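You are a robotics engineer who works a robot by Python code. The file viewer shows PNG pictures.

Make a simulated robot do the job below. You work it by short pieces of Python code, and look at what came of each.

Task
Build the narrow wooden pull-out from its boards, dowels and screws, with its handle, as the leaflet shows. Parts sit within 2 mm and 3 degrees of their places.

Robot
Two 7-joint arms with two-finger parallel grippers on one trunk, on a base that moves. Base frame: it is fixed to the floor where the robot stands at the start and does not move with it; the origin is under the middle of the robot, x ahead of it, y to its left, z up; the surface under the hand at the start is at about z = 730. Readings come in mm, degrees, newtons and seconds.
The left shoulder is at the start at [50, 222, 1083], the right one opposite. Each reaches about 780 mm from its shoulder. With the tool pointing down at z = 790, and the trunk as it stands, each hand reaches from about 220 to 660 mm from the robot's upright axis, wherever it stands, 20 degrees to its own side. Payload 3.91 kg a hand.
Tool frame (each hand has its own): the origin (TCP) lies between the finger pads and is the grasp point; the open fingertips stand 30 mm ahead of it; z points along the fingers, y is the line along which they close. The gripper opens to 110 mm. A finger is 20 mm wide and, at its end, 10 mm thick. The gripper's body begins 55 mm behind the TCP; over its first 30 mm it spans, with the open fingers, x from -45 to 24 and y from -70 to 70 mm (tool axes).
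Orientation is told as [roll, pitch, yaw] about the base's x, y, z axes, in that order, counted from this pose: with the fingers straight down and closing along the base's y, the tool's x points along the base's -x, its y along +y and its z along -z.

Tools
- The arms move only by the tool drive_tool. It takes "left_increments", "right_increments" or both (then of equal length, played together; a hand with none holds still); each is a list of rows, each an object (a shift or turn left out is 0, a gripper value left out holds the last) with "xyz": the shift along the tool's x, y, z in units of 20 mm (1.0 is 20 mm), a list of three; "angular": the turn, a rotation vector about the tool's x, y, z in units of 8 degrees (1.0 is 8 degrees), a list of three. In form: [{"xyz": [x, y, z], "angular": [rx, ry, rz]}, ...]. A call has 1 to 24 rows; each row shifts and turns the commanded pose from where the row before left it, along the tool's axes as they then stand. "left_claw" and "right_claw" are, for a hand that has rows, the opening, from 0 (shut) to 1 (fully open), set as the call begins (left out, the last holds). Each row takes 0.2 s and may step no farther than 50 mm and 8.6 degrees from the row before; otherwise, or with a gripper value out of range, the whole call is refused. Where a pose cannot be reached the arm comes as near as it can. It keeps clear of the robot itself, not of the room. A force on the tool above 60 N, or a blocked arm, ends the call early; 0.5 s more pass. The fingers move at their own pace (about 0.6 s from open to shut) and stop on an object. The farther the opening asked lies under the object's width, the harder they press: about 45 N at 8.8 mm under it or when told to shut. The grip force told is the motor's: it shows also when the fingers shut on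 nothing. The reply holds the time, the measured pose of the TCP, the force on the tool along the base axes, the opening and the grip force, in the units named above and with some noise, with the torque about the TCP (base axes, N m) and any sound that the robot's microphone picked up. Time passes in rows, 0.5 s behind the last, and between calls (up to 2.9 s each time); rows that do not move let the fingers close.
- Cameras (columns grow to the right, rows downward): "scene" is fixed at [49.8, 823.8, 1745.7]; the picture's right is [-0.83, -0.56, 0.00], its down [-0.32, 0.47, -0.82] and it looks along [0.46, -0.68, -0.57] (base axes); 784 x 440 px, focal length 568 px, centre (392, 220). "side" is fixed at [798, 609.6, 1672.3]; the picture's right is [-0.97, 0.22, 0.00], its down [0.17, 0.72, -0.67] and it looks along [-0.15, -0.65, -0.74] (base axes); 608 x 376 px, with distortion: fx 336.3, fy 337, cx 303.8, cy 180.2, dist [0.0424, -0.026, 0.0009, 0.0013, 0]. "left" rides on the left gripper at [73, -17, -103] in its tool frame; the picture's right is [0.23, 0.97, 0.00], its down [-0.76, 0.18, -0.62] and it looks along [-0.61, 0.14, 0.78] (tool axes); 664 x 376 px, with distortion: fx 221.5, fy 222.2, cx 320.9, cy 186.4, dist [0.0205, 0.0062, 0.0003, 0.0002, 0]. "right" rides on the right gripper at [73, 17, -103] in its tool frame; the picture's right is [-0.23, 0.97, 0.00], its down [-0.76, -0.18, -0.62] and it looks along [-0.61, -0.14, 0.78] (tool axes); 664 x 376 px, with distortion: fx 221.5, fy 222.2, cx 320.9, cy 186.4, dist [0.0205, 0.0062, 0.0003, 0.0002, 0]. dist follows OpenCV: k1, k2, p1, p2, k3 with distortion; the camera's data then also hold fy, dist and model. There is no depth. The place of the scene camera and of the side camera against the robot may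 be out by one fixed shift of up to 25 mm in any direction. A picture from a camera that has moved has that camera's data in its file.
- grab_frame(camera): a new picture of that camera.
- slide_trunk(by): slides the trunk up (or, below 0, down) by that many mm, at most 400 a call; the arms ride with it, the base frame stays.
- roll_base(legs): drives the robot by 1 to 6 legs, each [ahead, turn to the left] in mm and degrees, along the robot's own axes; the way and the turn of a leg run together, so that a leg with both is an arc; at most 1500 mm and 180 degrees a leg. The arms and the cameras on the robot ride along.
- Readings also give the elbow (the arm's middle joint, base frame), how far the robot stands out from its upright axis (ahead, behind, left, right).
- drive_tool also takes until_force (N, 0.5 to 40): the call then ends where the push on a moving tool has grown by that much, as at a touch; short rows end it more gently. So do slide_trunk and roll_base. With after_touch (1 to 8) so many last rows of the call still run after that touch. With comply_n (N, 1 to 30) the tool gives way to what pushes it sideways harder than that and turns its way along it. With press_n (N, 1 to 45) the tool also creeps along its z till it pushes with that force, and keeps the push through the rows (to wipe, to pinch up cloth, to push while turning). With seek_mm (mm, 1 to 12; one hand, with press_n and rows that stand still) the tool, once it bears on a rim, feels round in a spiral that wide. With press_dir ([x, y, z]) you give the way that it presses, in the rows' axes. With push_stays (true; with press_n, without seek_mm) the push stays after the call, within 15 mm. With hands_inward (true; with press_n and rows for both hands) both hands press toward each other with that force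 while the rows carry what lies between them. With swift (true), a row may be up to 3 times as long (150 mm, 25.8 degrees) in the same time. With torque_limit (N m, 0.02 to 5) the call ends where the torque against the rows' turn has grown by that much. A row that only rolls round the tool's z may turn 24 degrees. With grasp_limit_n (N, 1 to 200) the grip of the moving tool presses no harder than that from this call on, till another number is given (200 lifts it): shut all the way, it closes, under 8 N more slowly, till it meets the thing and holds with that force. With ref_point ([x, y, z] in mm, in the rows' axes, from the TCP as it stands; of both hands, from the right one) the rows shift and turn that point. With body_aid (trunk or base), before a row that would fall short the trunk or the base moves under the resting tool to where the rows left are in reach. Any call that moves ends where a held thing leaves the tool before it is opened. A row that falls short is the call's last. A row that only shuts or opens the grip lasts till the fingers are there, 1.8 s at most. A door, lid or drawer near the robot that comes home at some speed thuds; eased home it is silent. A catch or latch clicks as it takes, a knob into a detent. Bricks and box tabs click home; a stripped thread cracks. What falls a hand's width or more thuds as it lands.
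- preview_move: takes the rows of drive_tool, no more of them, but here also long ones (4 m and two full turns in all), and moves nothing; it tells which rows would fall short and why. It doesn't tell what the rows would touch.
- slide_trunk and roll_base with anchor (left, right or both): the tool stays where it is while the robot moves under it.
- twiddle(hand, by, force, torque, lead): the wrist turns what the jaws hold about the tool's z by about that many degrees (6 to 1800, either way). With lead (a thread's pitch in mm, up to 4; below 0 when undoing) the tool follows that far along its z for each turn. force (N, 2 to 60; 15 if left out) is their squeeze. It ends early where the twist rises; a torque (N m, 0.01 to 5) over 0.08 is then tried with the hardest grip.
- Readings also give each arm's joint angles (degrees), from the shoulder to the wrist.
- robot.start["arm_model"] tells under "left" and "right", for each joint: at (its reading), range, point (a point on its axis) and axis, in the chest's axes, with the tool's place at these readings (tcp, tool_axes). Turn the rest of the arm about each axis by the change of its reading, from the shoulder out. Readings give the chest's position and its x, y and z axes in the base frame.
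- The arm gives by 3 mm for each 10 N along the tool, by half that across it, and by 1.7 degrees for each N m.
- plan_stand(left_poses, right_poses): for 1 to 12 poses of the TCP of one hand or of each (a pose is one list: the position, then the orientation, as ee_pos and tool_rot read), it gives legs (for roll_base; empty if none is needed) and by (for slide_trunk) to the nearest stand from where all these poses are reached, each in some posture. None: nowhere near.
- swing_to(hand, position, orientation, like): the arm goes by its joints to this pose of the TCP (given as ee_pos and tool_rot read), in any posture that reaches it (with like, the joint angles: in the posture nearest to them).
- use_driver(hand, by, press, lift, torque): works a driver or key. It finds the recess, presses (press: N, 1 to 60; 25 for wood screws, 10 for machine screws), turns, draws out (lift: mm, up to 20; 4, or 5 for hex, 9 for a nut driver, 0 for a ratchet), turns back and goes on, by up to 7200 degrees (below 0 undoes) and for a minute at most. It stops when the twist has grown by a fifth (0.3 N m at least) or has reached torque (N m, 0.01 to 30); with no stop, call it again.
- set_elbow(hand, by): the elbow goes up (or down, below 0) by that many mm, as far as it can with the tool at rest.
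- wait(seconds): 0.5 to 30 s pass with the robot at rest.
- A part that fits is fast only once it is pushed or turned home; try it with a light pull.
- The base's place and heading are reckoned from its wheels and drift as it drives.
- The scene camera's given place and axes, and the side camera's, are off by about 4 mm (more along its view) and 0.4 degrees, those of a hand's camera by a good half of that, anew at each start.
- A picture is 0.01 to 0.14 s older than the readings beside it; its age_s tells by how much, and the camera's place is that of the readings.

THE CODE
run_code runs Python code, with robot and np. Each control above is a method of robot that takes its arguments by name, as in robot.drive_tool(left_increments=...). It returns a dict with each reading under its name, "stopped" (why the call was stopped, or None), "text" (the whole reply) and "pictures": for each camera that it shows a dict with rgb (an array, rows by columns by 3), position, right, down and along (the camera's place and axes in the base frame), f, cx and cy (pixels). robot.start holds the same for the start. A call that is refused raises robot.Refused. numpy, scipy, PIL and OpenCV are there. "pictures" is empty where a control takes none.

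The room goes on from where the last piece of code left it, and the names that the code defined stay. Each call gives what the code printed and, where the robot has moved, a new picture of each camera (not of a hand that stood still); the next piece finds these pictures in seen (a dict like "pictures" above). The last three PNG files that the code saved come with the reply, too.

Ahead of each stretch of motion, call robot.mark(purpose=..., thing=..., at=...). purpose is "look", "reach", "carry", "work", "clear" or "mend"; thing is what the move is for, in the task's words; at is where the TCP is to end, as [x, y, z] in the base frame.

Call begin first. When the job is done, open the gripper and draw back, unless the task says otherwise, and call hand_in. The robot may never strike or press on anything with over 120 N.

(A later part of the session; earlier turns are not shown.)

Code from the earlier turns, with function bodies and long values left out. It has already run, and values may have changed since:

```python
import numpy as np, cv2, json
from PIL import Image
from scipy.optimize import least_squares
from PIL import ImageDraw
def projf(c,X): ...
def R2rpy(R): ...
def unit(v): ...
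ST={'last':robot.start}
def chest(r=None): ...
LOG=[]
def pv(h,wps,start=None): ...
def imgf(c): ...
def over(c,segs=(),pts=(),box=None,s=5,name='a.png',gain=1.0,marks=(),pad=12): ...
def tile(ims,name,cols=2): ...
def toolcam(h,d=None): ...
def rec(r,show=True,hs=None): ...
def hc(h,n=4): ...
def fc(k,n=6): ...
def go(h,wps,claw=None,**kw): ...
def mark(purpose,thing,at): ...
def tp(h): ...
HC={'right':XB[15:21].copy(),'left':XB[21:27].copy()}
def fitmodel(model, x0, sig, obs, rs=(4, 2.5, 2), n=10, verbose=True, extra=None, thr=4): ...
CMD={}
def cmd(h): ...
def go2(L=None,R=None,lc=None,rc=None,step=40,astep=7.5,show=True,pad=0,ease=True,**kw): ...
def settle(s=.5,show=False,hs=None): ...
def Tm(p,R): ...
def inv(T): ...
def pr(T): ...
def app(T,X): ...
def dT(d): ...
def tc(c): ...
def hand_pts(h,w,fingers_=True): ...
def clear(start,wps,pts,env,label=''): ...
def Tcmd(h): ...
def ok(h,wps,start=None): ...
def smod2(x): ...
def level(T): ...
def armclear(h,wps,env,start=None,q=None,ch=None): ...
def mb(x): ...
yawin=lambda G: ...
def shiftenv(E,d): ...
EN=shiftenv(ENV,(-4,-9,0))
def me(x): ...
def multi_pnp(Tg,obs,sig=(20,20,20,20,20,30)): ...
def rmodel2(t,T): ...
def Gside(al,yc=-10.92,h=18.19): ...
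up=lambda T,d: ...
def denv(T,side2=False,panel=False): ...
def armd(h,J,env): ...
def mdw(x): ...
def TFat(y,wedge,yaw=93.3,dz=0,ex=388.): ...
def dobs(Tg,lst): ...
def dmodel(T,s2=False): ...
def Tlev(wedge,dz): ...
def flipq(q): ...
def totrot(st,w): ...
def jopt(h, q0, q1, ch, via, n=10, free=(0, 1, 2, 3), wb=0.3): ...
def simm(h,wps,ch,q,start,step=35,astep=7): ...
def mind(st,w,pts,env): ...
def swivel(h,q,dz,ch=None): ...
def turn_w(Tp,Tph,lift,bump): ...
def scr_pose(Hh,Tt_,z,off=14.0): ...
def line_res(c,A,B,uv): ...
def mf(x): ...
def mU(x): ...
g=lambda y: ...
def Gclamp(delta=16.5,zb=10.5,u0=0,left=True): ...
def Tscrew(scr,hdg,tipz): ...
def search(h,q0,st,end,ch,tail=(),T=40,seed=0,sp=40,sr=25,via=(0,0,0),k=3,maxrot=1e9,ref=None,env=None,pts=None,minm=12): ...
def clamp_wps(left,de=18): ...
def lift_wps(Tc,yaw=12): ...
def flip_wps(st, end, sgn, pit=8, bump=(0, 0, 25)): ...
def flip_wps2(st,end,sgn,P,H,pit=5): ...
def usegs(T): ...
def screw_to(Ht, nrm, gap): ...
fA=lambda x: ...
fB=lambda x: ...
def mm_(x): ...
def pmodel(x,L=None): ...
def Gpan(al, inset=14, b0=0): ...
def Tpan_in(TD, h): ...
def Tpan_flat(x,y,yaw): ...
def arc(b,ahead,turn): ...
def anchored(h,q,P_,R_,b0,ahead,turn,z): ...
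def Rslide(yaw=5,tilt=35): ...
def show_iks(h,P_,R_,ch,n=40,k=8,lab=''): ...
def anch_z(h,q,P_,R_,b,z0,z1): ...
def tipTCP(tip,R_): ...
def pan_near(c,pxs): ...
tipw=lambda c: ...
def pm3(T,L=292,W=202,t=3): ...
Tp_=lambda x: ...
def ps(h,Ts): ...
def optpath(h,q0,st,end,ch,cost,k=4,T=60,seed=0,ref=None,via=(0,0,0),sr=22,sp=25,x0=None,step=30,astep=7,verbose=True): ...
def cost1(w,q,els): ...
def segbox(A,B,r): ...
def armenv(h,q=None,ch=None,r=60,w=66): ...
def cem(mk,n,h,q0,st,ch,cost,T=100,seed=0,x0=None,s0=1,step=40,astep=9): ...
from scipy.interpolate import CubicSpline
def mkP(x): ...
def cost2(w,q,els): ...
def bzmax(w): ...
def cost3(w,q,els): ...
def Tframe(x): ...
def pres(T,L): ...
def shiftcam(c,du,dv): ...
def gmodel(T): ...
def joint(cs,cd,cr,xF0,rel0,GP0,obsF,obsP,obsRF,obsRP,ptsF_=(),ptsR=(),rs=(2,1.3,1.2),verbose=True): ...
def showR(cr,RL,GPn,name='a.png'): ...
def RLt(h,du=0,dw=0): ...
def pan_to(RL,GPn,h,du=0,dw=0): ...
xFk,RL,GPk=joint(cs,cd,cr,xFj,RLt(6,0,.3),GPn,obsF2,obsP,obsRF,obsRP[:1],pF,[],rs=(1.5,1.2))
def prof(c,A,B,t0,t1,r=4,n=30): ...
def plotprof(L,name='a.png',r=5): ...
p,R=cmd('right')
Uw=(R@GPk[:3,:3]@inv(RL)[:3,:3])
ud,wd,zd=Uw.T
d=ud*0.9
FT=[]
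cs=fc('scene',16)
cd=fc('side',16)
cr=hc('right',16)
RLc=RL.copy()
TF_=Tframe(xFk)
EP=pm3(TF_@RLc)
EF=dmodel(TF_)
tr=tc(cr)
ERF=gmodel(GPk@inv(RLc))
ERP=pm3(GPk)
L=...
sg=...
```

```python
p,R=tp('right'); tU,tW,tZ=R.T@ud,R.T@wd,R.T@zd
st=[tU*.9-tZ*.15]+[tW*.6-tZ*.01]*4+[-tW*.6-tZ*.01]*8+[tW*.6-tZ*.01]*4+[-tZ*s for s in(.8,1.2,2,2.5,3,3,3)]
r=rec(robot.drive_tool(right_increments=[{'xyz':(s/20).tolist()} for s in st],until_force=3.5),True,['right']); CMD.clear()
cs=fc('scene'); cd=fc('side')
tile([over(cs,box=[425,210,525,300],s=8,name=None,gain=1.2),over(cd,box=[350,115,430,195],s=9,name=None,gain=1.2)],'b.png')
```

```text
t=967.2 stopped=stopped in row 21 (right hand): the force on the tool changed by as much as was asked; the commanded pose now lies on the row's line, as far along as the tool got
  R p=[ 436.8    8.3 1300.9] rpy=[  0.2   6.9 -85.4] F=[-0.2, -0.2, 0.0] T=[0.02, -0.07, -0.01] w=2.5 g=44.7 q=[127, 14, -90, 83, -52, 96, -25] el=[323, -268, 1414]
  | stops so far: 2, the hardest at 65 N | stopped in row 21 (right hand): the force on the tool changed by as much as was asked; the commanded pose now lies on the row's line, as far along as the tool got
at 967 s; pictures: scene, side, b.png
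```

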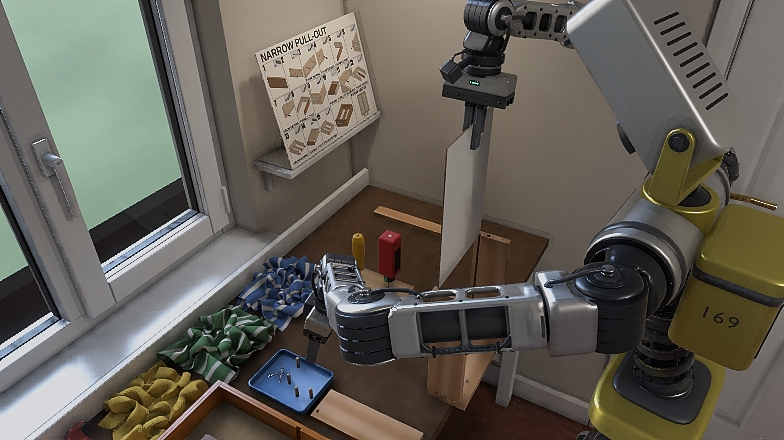

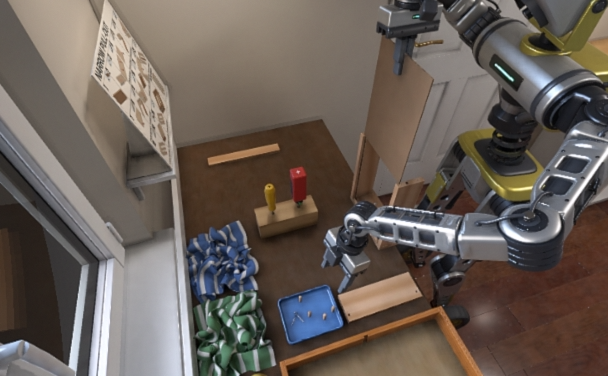

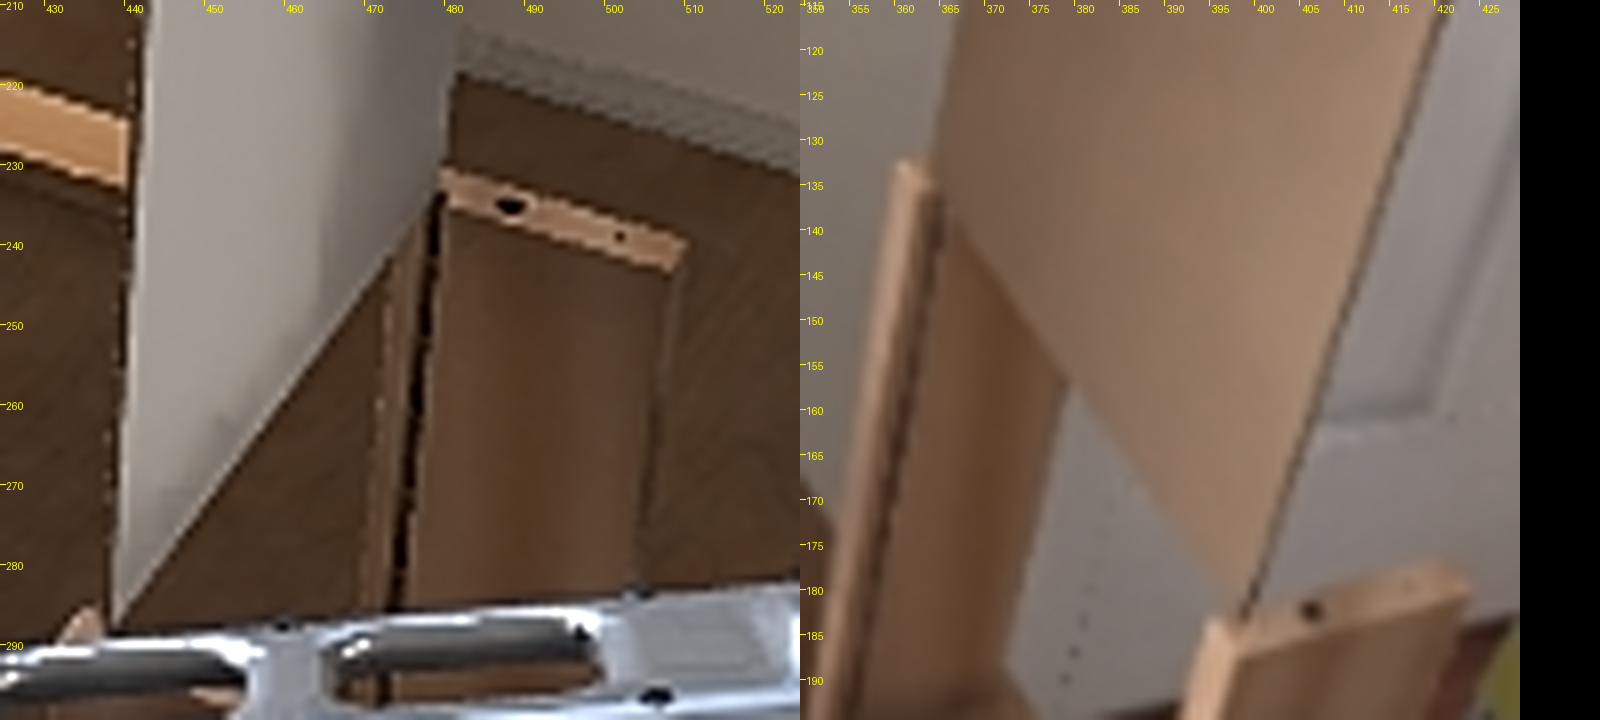

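```python
def eloc(c,E,t0,t1,mode='edge',r=2.5,ch=(0,1,2),sign=0):
    s,P=prof(c,*E,t0,t1,r+2); y=P[:,list(ch)].mean(1); sf=np.arange(-r,r,.02); sp=CubicSpline(s,y)
    g=np.abs(sp(sf,1)) if (mode=='edge' and sign==0) else sign*sp(sf,1) if mode=='edge' else -sp(sf)
    m=g>g.max()-(g.max()-(0 if mode=='edge' else np.median(g)))*.4; i=np.argmax(g); lo=hi=i
    while lo>0 and m[lo-1]: lo-=1
    while hi<len(g)-1 and m[hi+1]: hi+=1
    return (sf[lo]+sf[hi])/2
def pan_state(cs,cd,cr,RLc):
    TF_=Tframe(xFk); EP=pm3(TF_@RLc); EF=dmodel(TF_); tr=tc(cr); ERF=gmodel(GPk@inv(RLc)); ERP=pm3(GPk); gb=tuple(app(TF_,[[-95,10.65,0],[-95,10.65,280]]))
    o=dict(sideL=eloc(cd,EP['rightb'],.8,.97,'valley',ch=(0,)),sceneL=eloc(cs,EP['right'],.8,.95,sign=-1),sideR=eloc(cd,EP['leftb'],.03,.2,ch=(2,),sign=-1),sceneR=eloc(cs,EP['left'],.02,.08,sign=-1),
      sceneFar=eloc(cs,EP['far'],.1,.5),sceneFar2=eloc(cs,EP['far'],.5,.8),a00=eloc(cd,EF['az00'],.8,.97,sign=1),a10=eloc(cd,EF['az10'],.8,.97,sign=-1),gS=eloc(cs,gb,.6,.9,'valley'),gD=eloc(cd,gb,.6,.9,'valley',r=1.5),
      Ran=eloc(tr,ERF['an'],.2,.6,sign=1,r=3),Rbn=eloc(tr,ERF['bn'],.15,.5,r=3),Rau=eloc(tr,ERF['au01'],.05,.4,sign=-1,r=3),Rbu=eloc(tr,ERF['bu01'],.2,.8,sign=-1,r=3))
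    return {k:round(float(v),2) for k,v in o.items()}
csP,cdP,crP=cs,cd,cr
cs=fc('scene',16); cd=fc('side',16); cr=hc('right',16)
print(pan_state(cs,cd,cr,RLc))
tr=tc(cr)
tile([over(cs,segs=sg,box=[428,272,456,297],s=20,name=None,gain=1.2),over(cs,segs=sg,box=[467,220,495,245],s=20,name=None,gain=1.2),over(tr,box=[296,0,324,25],s=20,name=None,gain=1.1),over(cd,segs=sg,box=[387,168,415,193],s=20,name=None,gain=1.2),over(cd,segs=sg,box=[352,122,380,147],s=20,name=None,gain=1.2),over(tr,box=[322,127,350,152],s=20,name=None,gain=1.1)],'b.png',3)
```

```text
{'sideL': 0.54, 'sceneL': 0.84, 'sideR': -0.61, 'sceneR': -0.7, 'sceneFar': -0.91, 'sceneFar2': -0.85, 'a00': 0.37, 'a10': 0.4, 'gS': 0.21, 'gD': -0.02, 'Ran': -0.64, 'Rbn': -0.51, 'Rau': -0.73, 'Rbu': -0.74}
at 967 s; pictures: b.png
```

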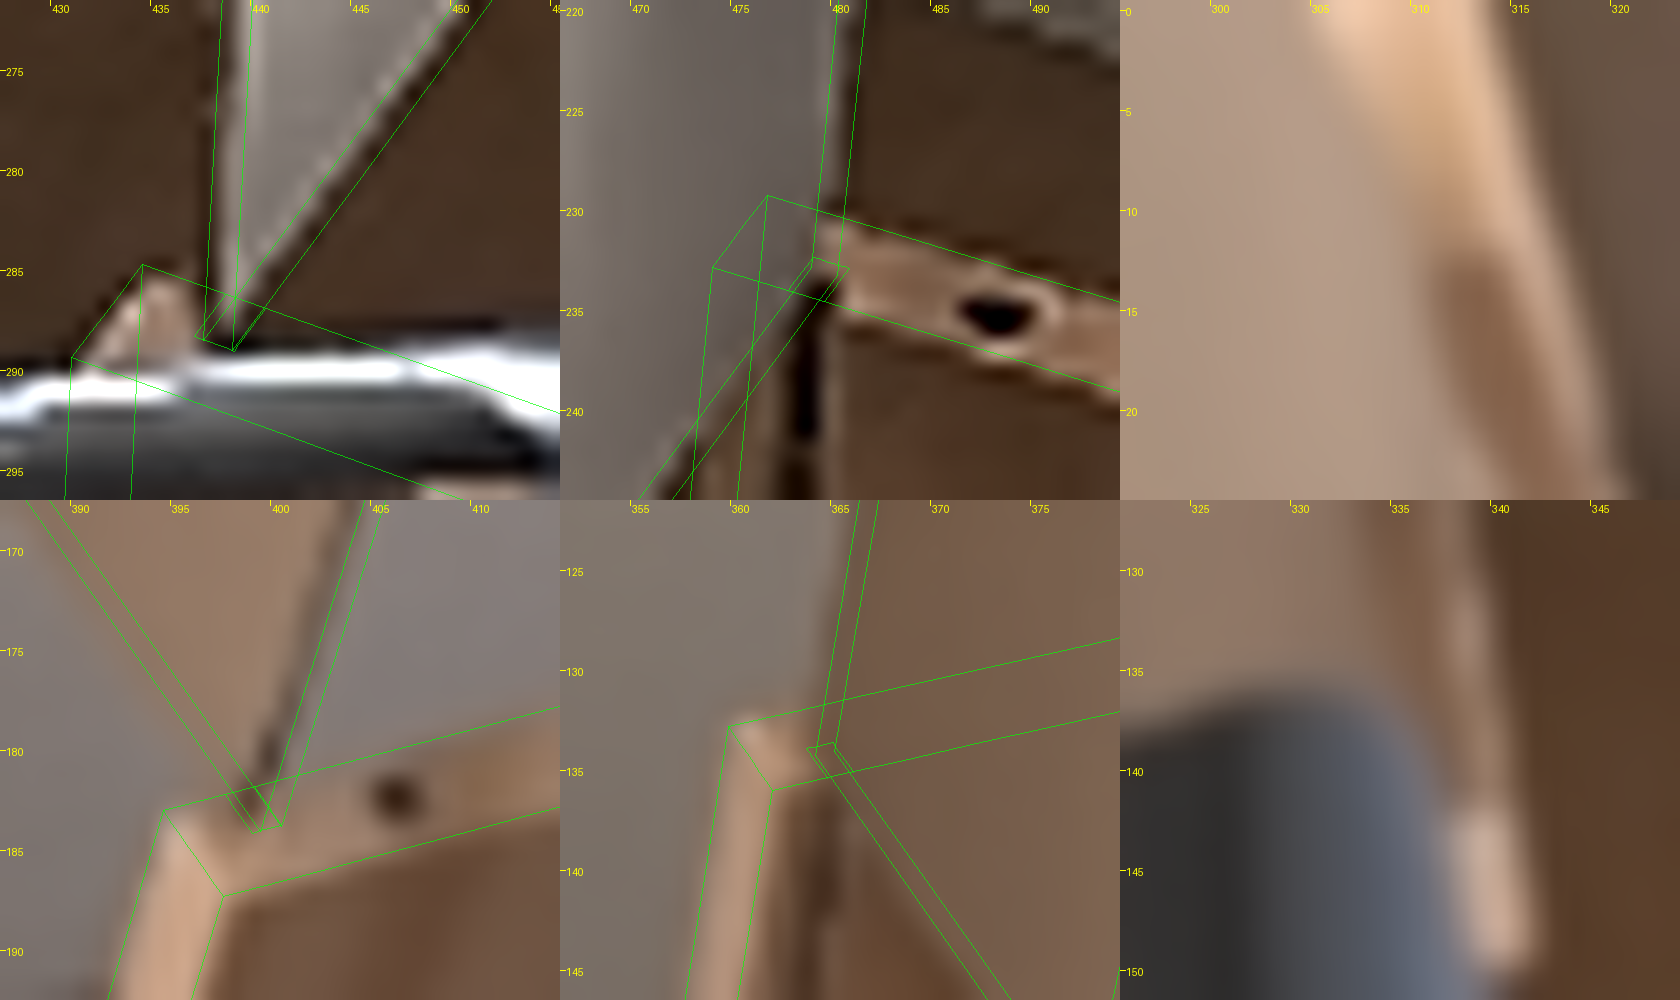

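```python
RLc2=RLc.copy(); RLc2[:2,3]+=[0.8,-1.35]
TDw=level(Tm(*cr['tcp'])@GPk@inv(RLc2)); print(TDw.round(2)); TDw[2,3]=744
def Lsteady(tau=8,u=122,z=256,w=37.5):
    zt=np.array([-np.cos(np.radians(tau)),0,-np.sin(np.radians(tau))]); yt=np.array([0,1.,0]); return TDw@Tm(np.array([u,w,z]),np.stack([np.cross(yt,zt),yt,zt],1))
chN=chest(); qL=np.array(ST['last']['left_joint angles']); stL=tp('left')
for tau in (8,15,22):
    T=Lsteady(tau); print(tau,T[:3,0].round(2)); tl=toolcam('left',HC['left']); X=app(inv(T)@TDw,[[98,10.65,280],[-98,10.65,280]]); print(projf(tl,X).round(),np.linalg.norm(X-tl['position'],axis=1).round())
    show_iks('left',*pr(T),chN,k=6)
```

```text
[[ -0.08  -1.     0.   447.12]
 [  1.    -0.08   0.    15.16]
 [  0.     0.     1.   742.09]
 [  0.     0.     0.     1.  ]]
8 [ 0.01 -0.14  0.99]
[[288. 113.]
 [311.  27.]] [131. 316.]

    10 [-3, -2, 21, 116, -93, 105, -69] [124, 238, 938]
    9 [-3, -3, 22, 116, -94, 106, -69] [125, 234, 938]
    24 [-8, 11, 13, 116, -85, 91, -70] [109, 305, 945]
    28 [-10, 31, 0, 116, -72, 71, -74] [110, 395, 980]
    28 [18, 69, -52, 116, -23, 38, -109] [191, 511, 1126]
    28 [28, 71, -64, 116, -16, 37, -115] [203, 513, 1141]
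15 [ 0.02 -0.26  0.97]
[[288. 111.]
 [315.  -3.]] [127. 307.]

    9 [-3, 0, 20, 119, -98, 106, -66] [129, 246, 938]
    15 [-4, 5, 16, 119, 85, -100, 115] [122, 274, 939]
    25 [-8, 38, -3, 119, -75, 67, -68] [122, 423, 999]
    25 [-8, 42, -6, 119, -73, 63, -69] [126, 438, 1011]
    25 [23, 72, -55, 119, -33, 34, -97] [196, 515, 1140]
    25 [65, 74, -103, 119, -7, 30, -120] [232, 516, 1190]
22 [ 0.03 -0.37  0.93]
[[287. 110.]
 [321. -38.]] [122. 297.]

    8 [-2, 2, 17, 122, -103, 107, -62] [135, 259, 938]
    16 [-4, 10, 13, 122, 82, -99, 119] [128, 295, 943]
    22 [-5, 45, -8, 122, -79, 63, -62] [138, 449, 1022]
    22 [-2, 54, -15, 122, -73, 54, -64] [152, 477, 1055]
    22 [30, 73, -60, 122, -46, 32, -83] [203, 517, 1153]
    8 [100, 69, -139, 122, 5, 24, -127] [261, 506, 1242]
at 967 s; pictures: none, as the robot has not moved
```

```python
Tst=Lsteady(6,124,254); pS,RS=pr(Tst); preL=(pS-RS[:,2]*55,RS)
TPw=TDw@RLc2
envL2={**{k:EN[k] for k in('table','yellow','red','back','tray','frame')},**denv(TDw,True),'panel':(TPw,(0,-101,-1.5),(292,101,1.5))}
HPl=hand_pts('left',100)[::3]
def costL(w,q,els):
    q2,e,mm,_=simm('left',[(pS,RS)],chN,q,preL); return max(0,25-mind(stL,w,HPl,{k:envL2[k] for k in('side1','panel','back')}))*8+max(0,15-mm)*4+e*10+max(0,els[:,1].max()-530)*2
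oL=optpath('left',qL,stL,preL,chN,costL,k=3,T=60,via=(20,40,20),sr=15,sp=25)
wS=oL['w']+[(pS,RS)]
clear(stL,wS,hand_pts('left',100),envL2); armclear('left',wS,envL2); print(pv('left',wS,stL))
for P_,R_ in wS: print(P_.round(),R2rpy(R_).round())
```

```text
opt 504 248 (120, 258) [ -2.  73. -30. 112. 160. -50.  67.] 0.0 2 [ 157.  521. 1137.] ymin 411.0
  clear  {'side1': (12, [399, 147, 999]), 'panel': (28, [400, 136, 998])}
  arm axis {} [  6.  65. -38. 114. 150. -42.  76.] [ 173.  502. 1100.]
every row is in reach
[547. 222. 926.] [-10.   3.  29.]
[495. 220. 949.] [-19.  29.  44.]
[448. 216. 971.] [-23.  59.  59.]
[ 396.  190. 1004.] [ 0. 84. 94.]
[400. 136. 998.] [ 0. 84. 94.]
at 967 s; pictures: scene, side
```

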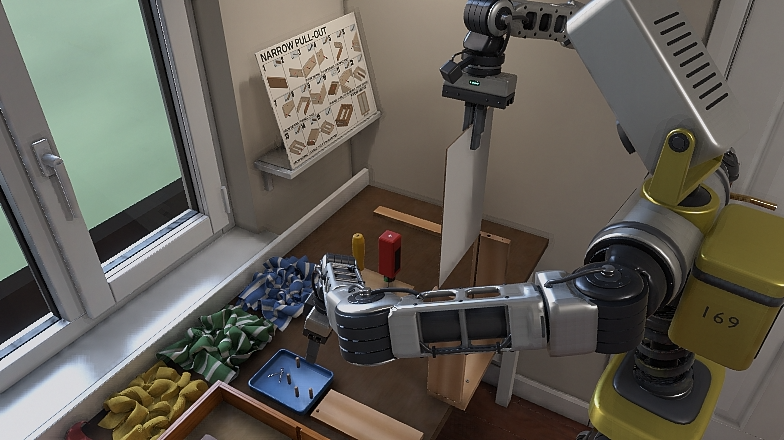

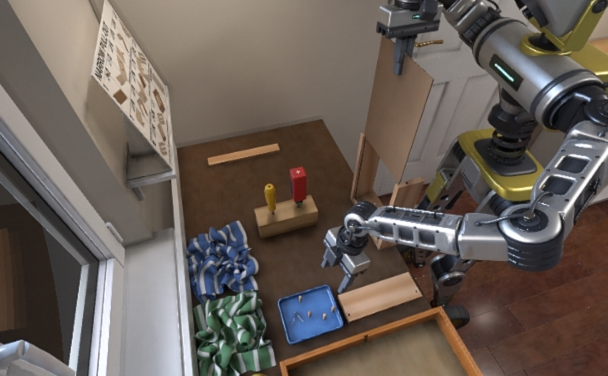

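```python
CMD.clear(); pR_,RR_=cmd('right')
mark('reach','side 1 (to steady it)',pS)
r=go2(L=oL['w'],R=[(pR_+zd*3,RR_)],lc=0.92,step=30,astep=6.5)
cl=hc('left',8)
sgw=usegs(TDw)[12:]+[list(v) for v in pm3(TDw@RLt(2.5)).values()]
over(cl,segs=sgw,box=[150,0,500,260],s=4,name='a.png',gain=1.1)
```

```text
t=971.9 stopped=None
  L p=[ 396.6  189.4 1002.4] rpy=[-0.2 83.9 94.4] F=[-0.5, 1.3, -0.9] T=[0.0, -0.03, 0.02] w=100.7 g=0.1 q=[3, 74, -37, 112, 164, -49, 64] el=[166, 522, 1144]
  R p=[ 438.6    9.9 1303. ] rpy=[  0.2   6.9 -85.2] F=[0.4, -0.1, -1.6] T=[0.0, 0.05, -0.02] w=2.5 g=45.4 q=[127, 14, -89, 83, -52, 96, -25] el=[322, -267, 1415]
  | stops so far: 2, the hardest at 65 N
  err left [-0.86  1.02  1.36] 0.17
  err right [-1.75 -1.61  0.87] 0.16
at 972 s; pictures: scene, left, side, a.png
```

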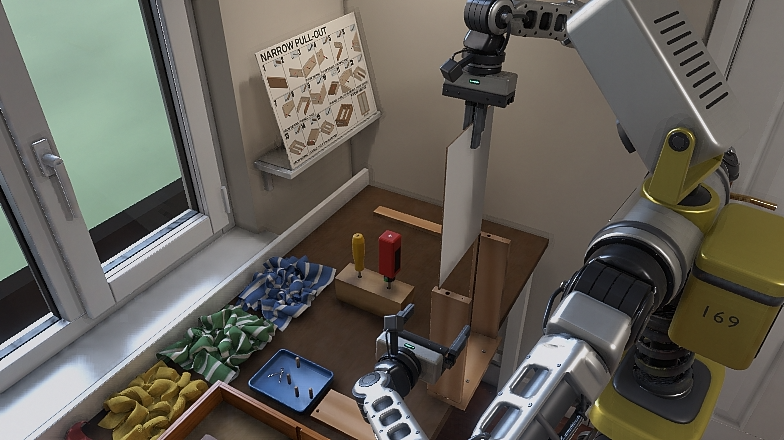

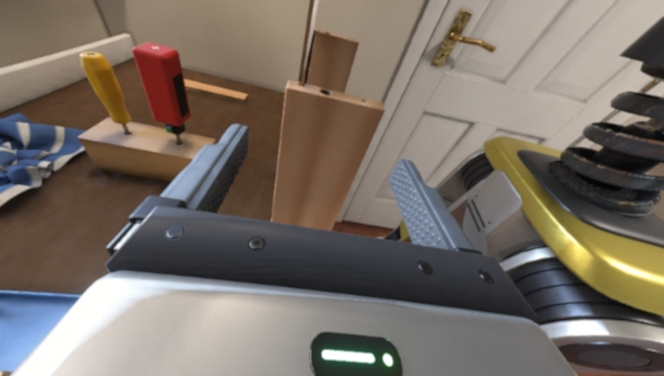

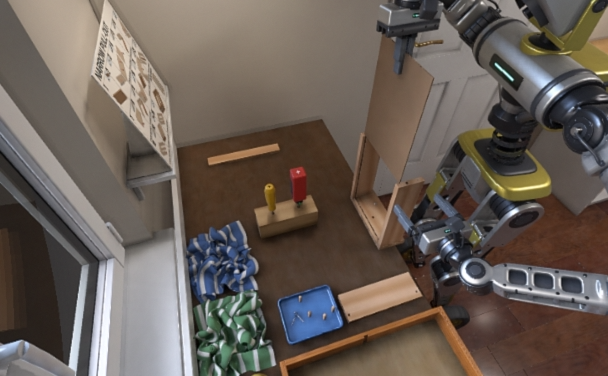

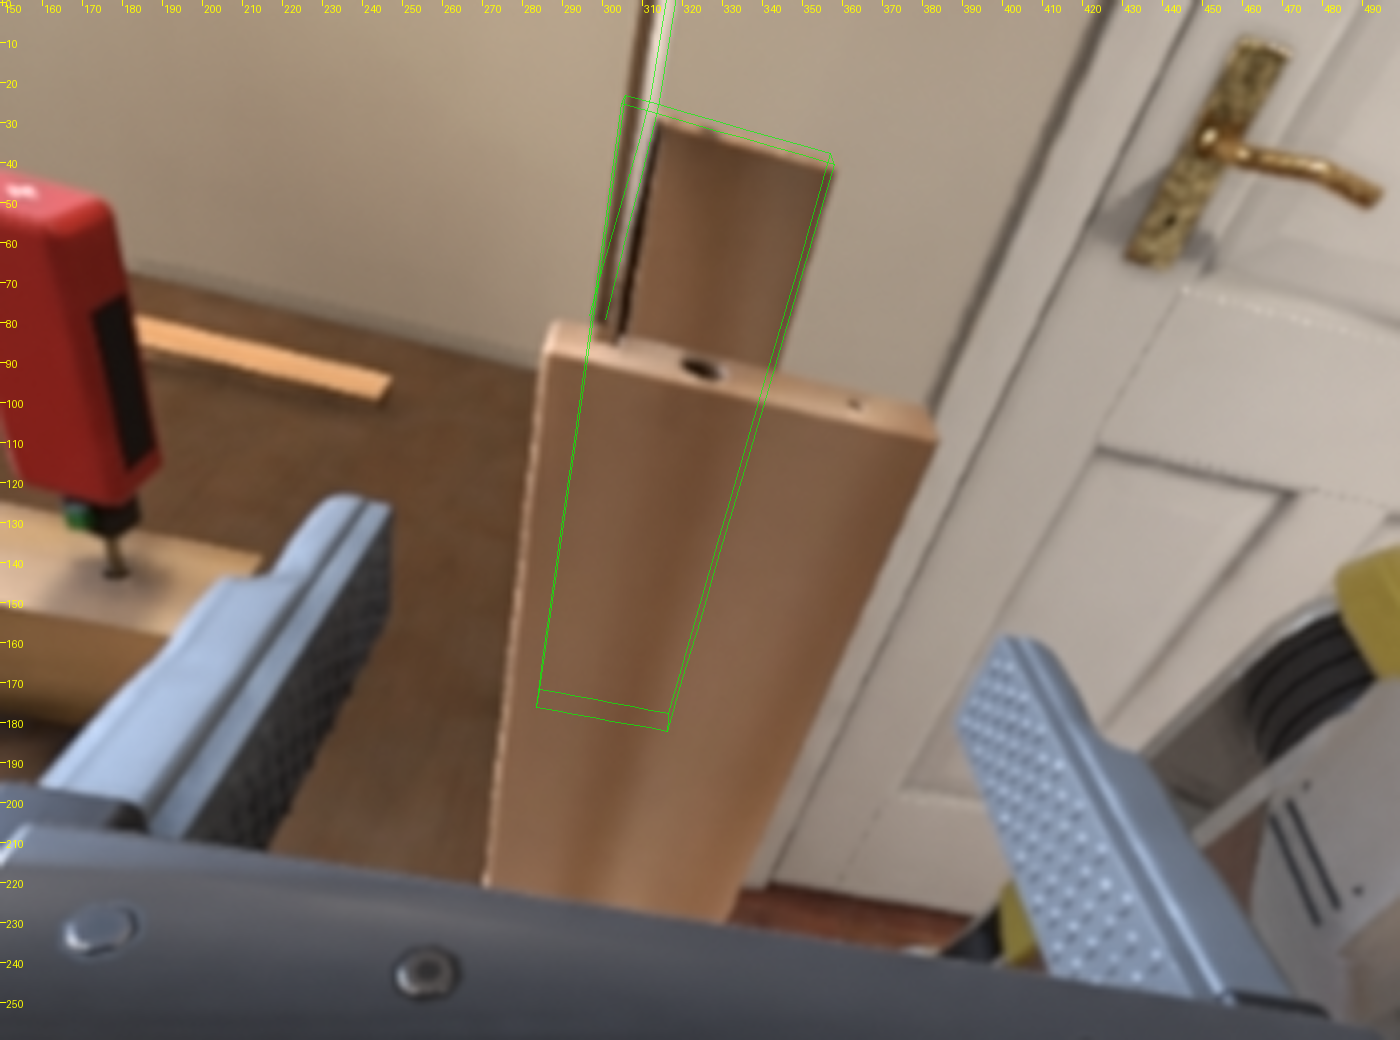

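```python
def fitL(cl,T0,pts):
    s=least_squares(lambda x:np.r_[(projf(cl,app(T0@dT(x),[p for p,_ in pts]))-np.array([u for _,u in pts])).ravel()/.5,x/[5,5,5,.4,.4,1]],np.zeros(6)); return T0@dT(s.x),s
TL0,s=fitL(cl,TDw,[((102.5,29.05,280),(324.8,91.7)),((102.5,59.1,280),(362.9,100.5)),((110,75,280),(383.7,110)),((110,0,280),(285.2,87.3)),((-95,75,280),(358.2,42.2))]); print(s.x.round(2),s.fun.round(1))
obsL=[(cl,'aw11',(.1,.9)),(cl,'aw01',(.3,.9)),(cl,'az11',(.6,.97)),(cl,'az00',(.55,.97)),(cl,'bz01',(.72,.97)),(cl,'bw01',(.3,.9))]
obsL=[(cl,'aw11',(.1,.9)),(cl,'aw01',(.3,.9)),(cl,'az11',(.6,.97)),(cl,'az00',(.55,.97)),(cl,'bz11',(.72,.97)),(cl,'bw01',(.3,.9))]
x=fitmodel(lambda x:dmodel(TL0@dT(x)),np.zeros(6),[3,3,3,.5,.5,1],obsL,rs=(2,1.5),extra=lambda x:(projf(cl,app(TL0@dT(x),[[102.5,29.05,280],[102.5,59.1,280]]))-[[324.8,91.7],[362.9,100.5]]).ravel()/.2)
TL=TL0@dT(x); print(TL.round(3))
def gsegs(T): return [list(v) for v in dmodel(T).values()][12:36]+[app(T,[[s*95,8.6,280],[s*101.5,8.6,280],[s*101.5,12.7,280],[s*95,12.7,280]]) for s in(1,-1)]
tile([over(cl,segs=gsegs(TL),box=[280,62,330,102],s=16,name=None),over(cl,box=[280,62,330,102],s=16,name=None),over(cl,segs=gsegs(TL),box=[292,12,342,52],s=16,name=None),over(cl,box=[292,12,342,52],s=16,name=None)],'a.png')
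```

```text
[-1.8   2.55 -2.42  0.18 -0.02  0.32] [ 0.3  0.6 -0.3  0.8  0.1 -0.3 -0.1 -1.  -0.1 -0.1 -0.4  0.5 -0.5  0.5 -0.   0.3]
fit [ 2.25  0.89 -0.18  0.17 -0.28 -0.13] [('aw11', 10, 0.39, 0.06), ('aw01', 8, -0.18, 0.1), ('az11', 10, 0.04, 0.16), ('az00', 1, 0.28, 0.0), ('bz11', 9, 0.01, 0.08), ('bw01', 2, 0.47, 0.6)]
[[ -0.08  -1.     0.01 443.64]
 [  1.    -0.08  -0.01  15.34]
 [  0.01   0.01   1.   741.4 ]
 [  0.     0.     0.     1.  ]]
at 972 s; pictures: a.png
```

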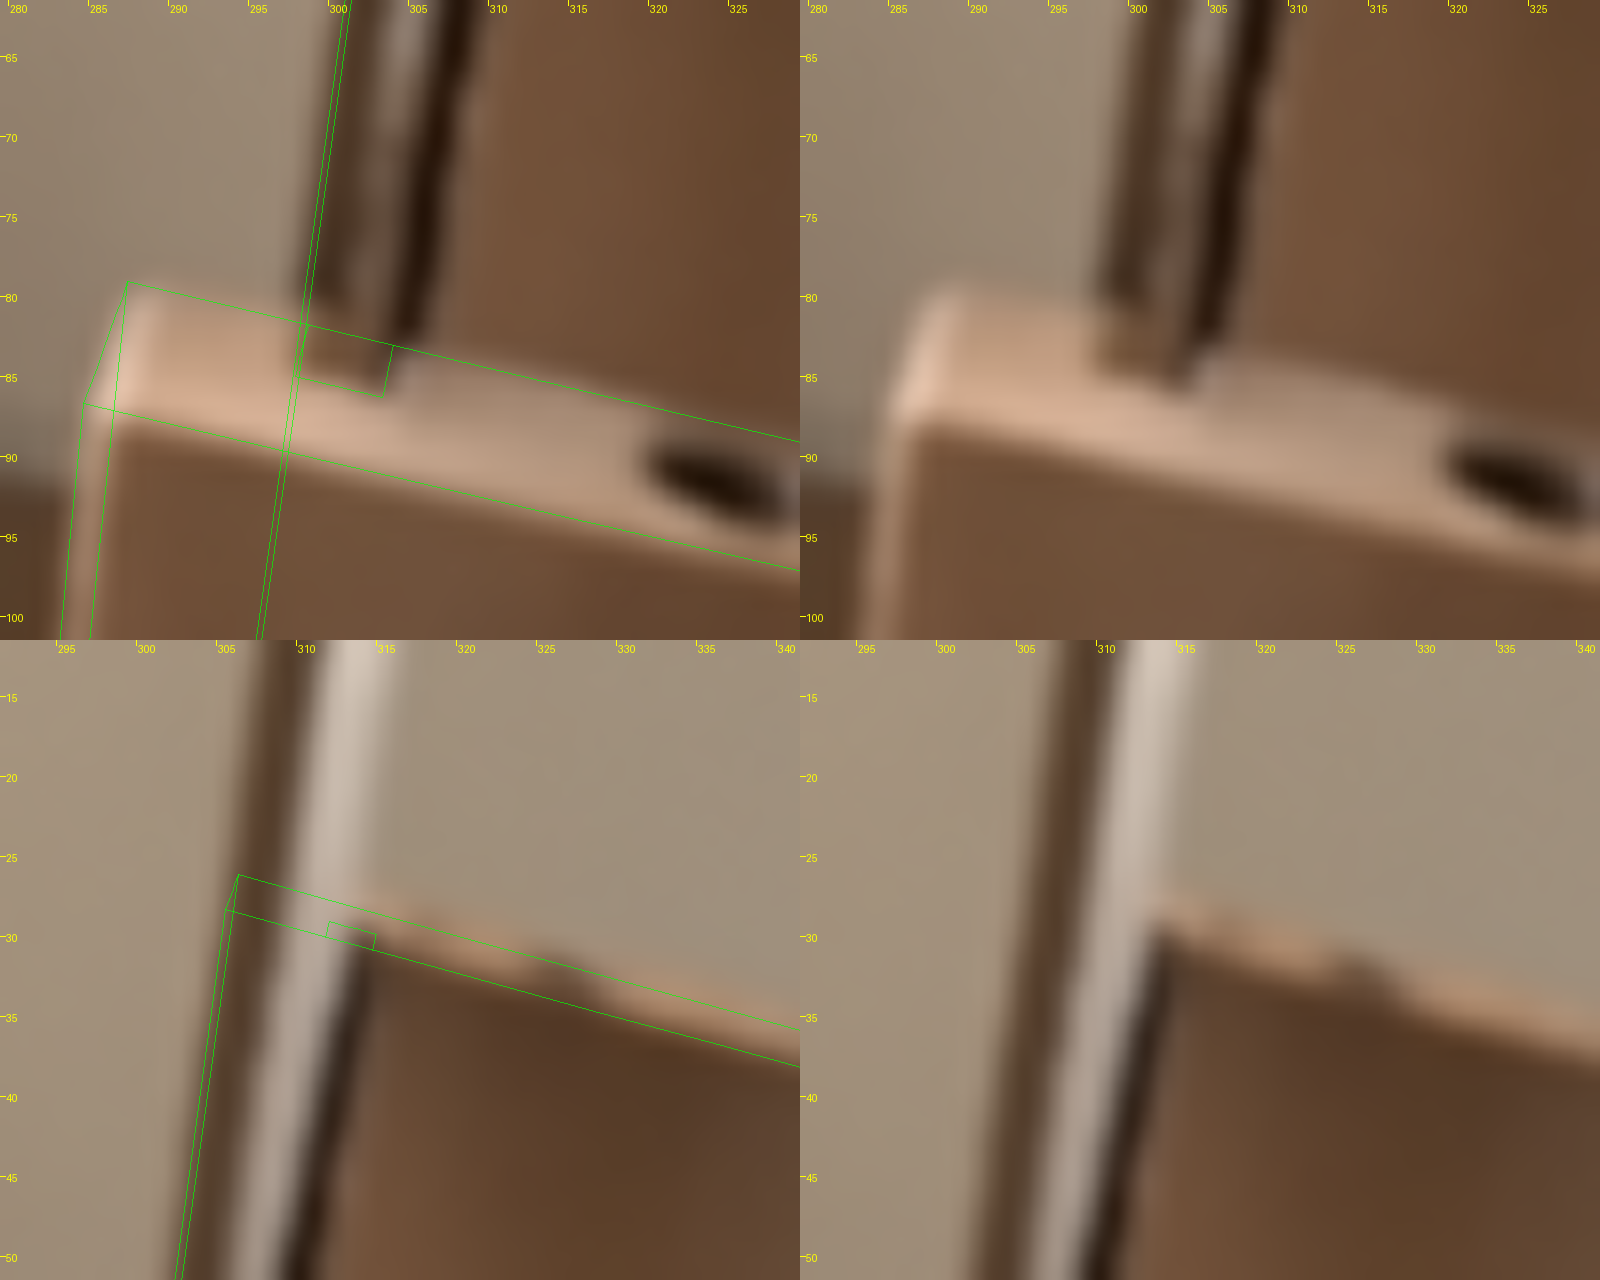

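```python
Tst=TL@inv(TDw)@Lsteady(6,124,254); pS,RS=pr(Tst); pc,Rc_=cmd('left'); pm_,Rm_=cl['tcp']
tgt=pr(Tcmd('left')@inv(Tm(pm_,Rm_))@Tst)
assert ok('left',[tgt],cmd('left'))
r=go('left',[tgt],step=14)
cl=hc('left',12)
x=fitmodel(lambda x:dmodel(TL@dT(x)),np.zeros(6),[3,3,3,.4,.4,.6],[(cl,'aw11',(.1,.9)),(cl,'aw01',(.3,.9)),(cl,'az11',(.75,.97)),(cl,'az00',(.75,.97)),(cl,'au11',(.2,.8)),(cl,'bz11',(.6,.97)),(cl,'bw11',(.3,.9))],rs=(4,2,1.5))
TL2=TL@dT(x)
tile([over(cl,segs=gsegs(TL2),box=[262,85,322,135],s=13,name=None),over(cl,box=[262,85,322,135],s=13,name=None),over(cl,segs=gsegs(TL2),box=[280,15,340,65],s=13,name=None),over(cl,box=[280,15,340,65],s=13,name=None)],'a.png')
```

```text
t=973.4 stopped=None
  L p=[399.2 135.5 998. ] rpy=[ 4.6 83.8 99. ] F=[0.3, 0.3, -0.1] T=[0.04, 0.01, 0.01] w=100.7 g=0.0 q=[2, 61, -31, 115, 144, -44, 81] el=[163, 496, 1086]
  | stops so far: 2, the hardest at 65 N
  err left [-2.32  0.23 -0.23] 0.22
fit [ 2.39 -1.04  2.87 -0.08  0.11 -0.11] [('aw11', 10, 0.25, 0.07), ('aw01', 9, -0.04, 0.22), ('az11', 10, -0.35, 0.09), ('az00', 9, -0.05, 0.1), ('au11', 10, -0.37, 0.09), ('bz11', 8, 0.06, 0.1), ('bw11', 8, 0.08, 0.11)]
at 973 s; pictures: scene, left, side, a.png
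```

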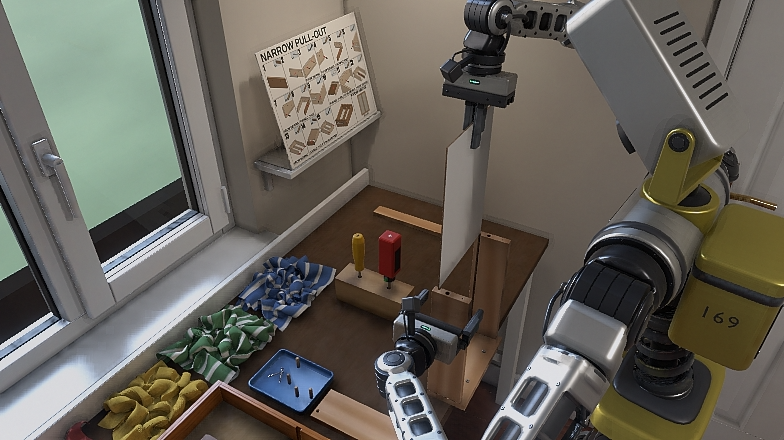

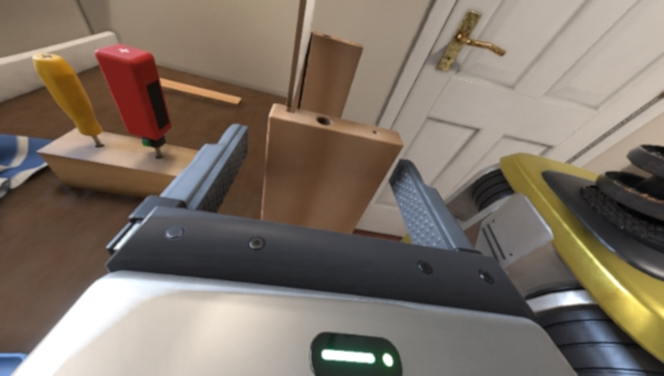

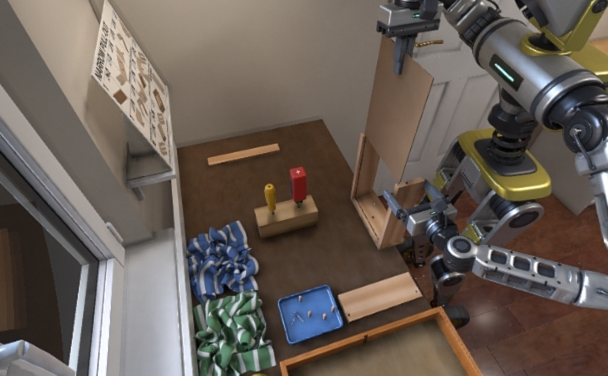

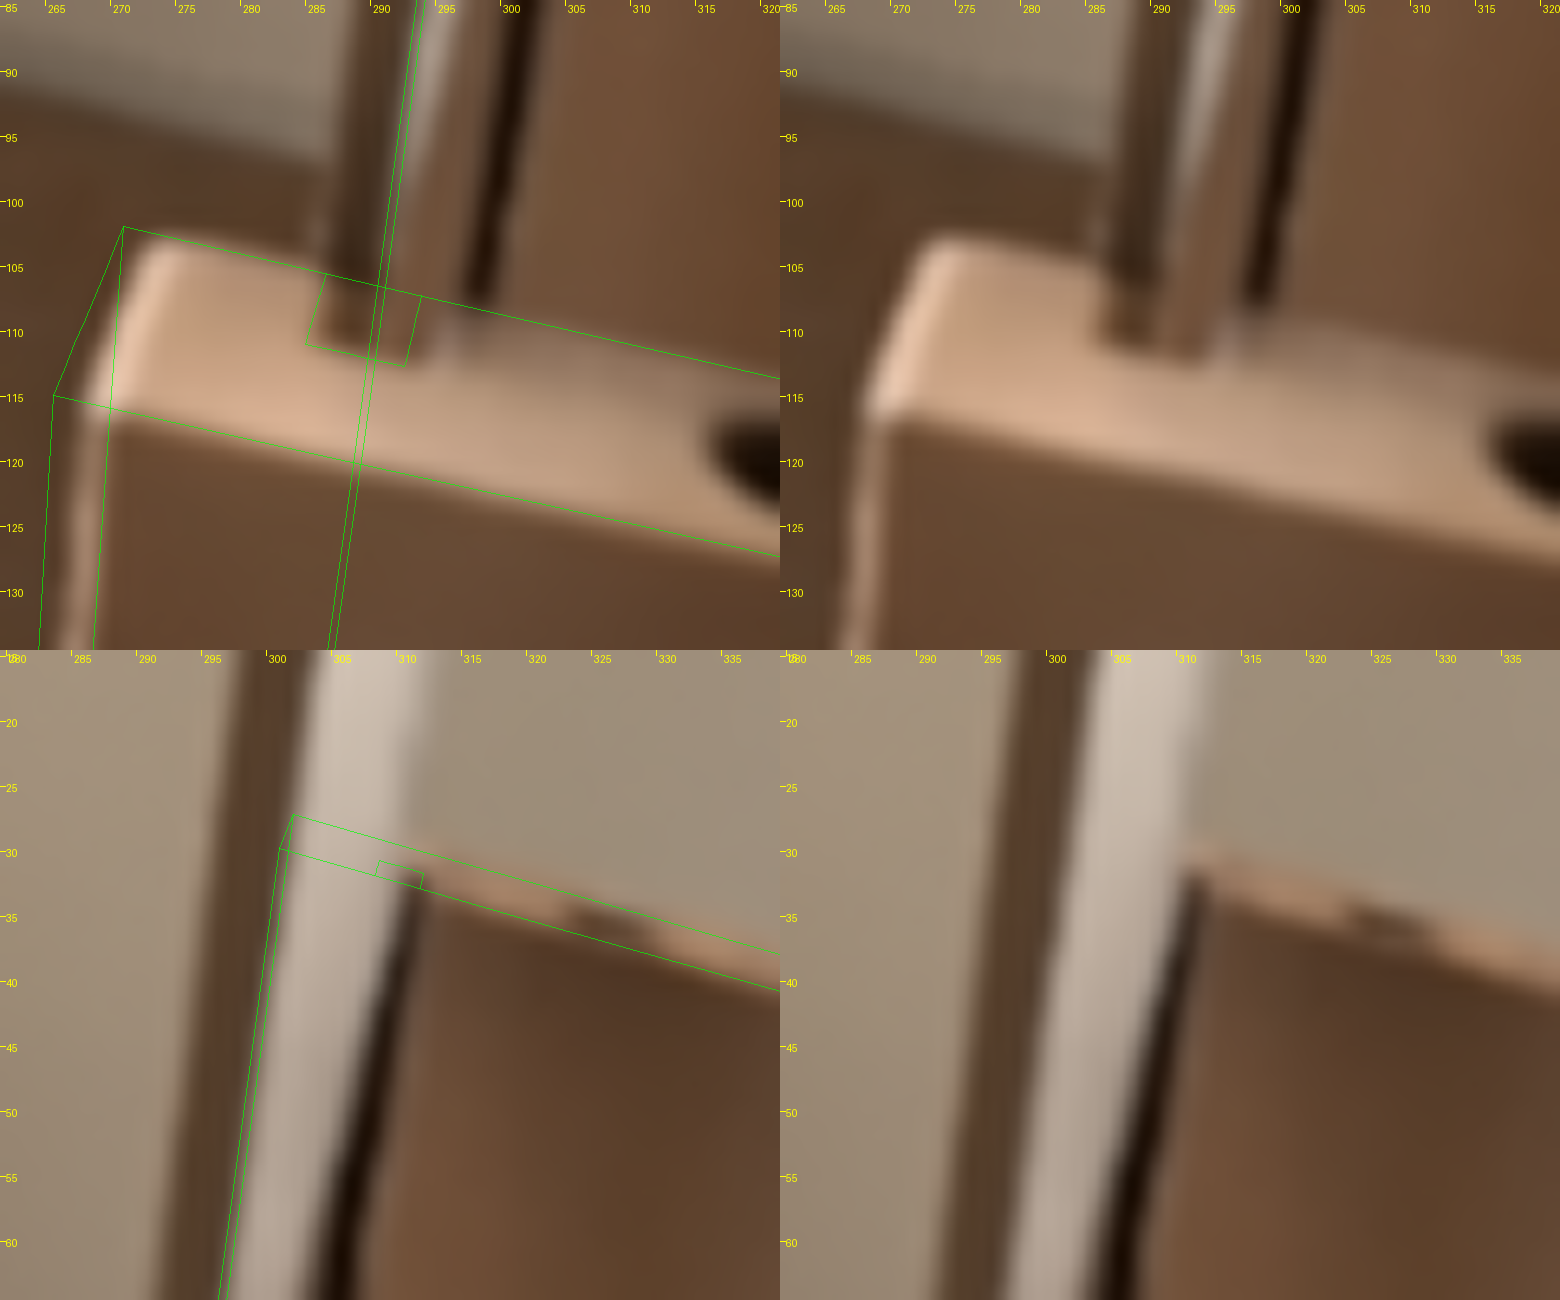

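```python
x=fitmodel(lambda x:dmodel(TL2@dT(x)),np.array([0,1.,0,0,0,0]),[3,3,3,.4,.4,.6],[(cl,'aw11',(.1,.9)),(cl,'aw01',(.4,.9)),(cl,'az11',(.75,.97)),(cl,'az10',(.8,.97),0),(cl,'au11',(.2,.8)),(cl,'au01',(.2,.8)),(cl,'bz11',(.6,.97)),(cl,'bw11',(.3,.9))],rs=(2,1.5,1.2))
TL3=TL2@dT(x)
def enh(c,box,s,name=None,segs=(),lo=None,hi=None):
    d=dict(c); im=imgf(c).astype(float); sub=im[box[1]:box[3],box[0]:box[2]]; lo=sub.min() if lo is None else lo; hi=sub.max() if hi is None else hi
    d['rgbf']=np.clip((im-lo)/(hi-lo),0,1)**.8*255; return over(d,segs=segs,box=box,s=s,name=name)
tile([enh(cl,[278,92,302,118],30,lo=20,hi=150),enh(cl,[278,92,302,118],30,segs=gsegs(TL3),lo=20,hi=200)],'a.png')
Lg=lambda A,B:tuple(app(TL3,[A,B]))
plotprof([('band lo',cl,Lg([100.5,10.65,284],[100.5,10.65,292]),0,1,TL3[:3,:3]),('band hi',cl,Lg([100.5,10.65,310],[100.5,10.65,330]),0,1,TL3[:3,:3]),('notch',cl,Lg([98.5,10.65,280],[100.5,10.65,280]),0,1,TL3[:3,:3]),('notch bottom',cl,Lg([101.5,11.5,280],[101.5,12.3,280]),0,1,TL3[:3,:3]),
 ('along band',cl,Lg([101.5,9.5,280],[101.5,10.3,280]),0,1,TL3[:3,:3]),('far groove',cl,Lg([-95,10.65,200],[-95,10.65,240]),0,1,TL3[:3,:3]),('far white',cl,Lg([-100.5,12.15,286],[-100.5,12.15,300]),0,1,TL3[:3,:3]),('inner edge',cl,Lg([95,2,280],[95,7,280]),0,1,TL3[:3,:3])],'b.png',r=8)
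```

```text
fit [-1.82 -0.31 -0.33 -0.19  0.13  0.12] [('aw11', 10, 0.26, 0.12), ('aw01', 10, -0.14, 0.15), ('az11', 10, -0.29, 0.06), ('az10', 8, -0.32, 0.1), ('au11', 10, -0.27, 0.09), ('au01', 10, -0.2, 0.04), ('bz11', 8, 0.05, 0.07), ('bw11', 9, 0.04, 0.11)]
at 973 s; pictures: a.png, b.png
```

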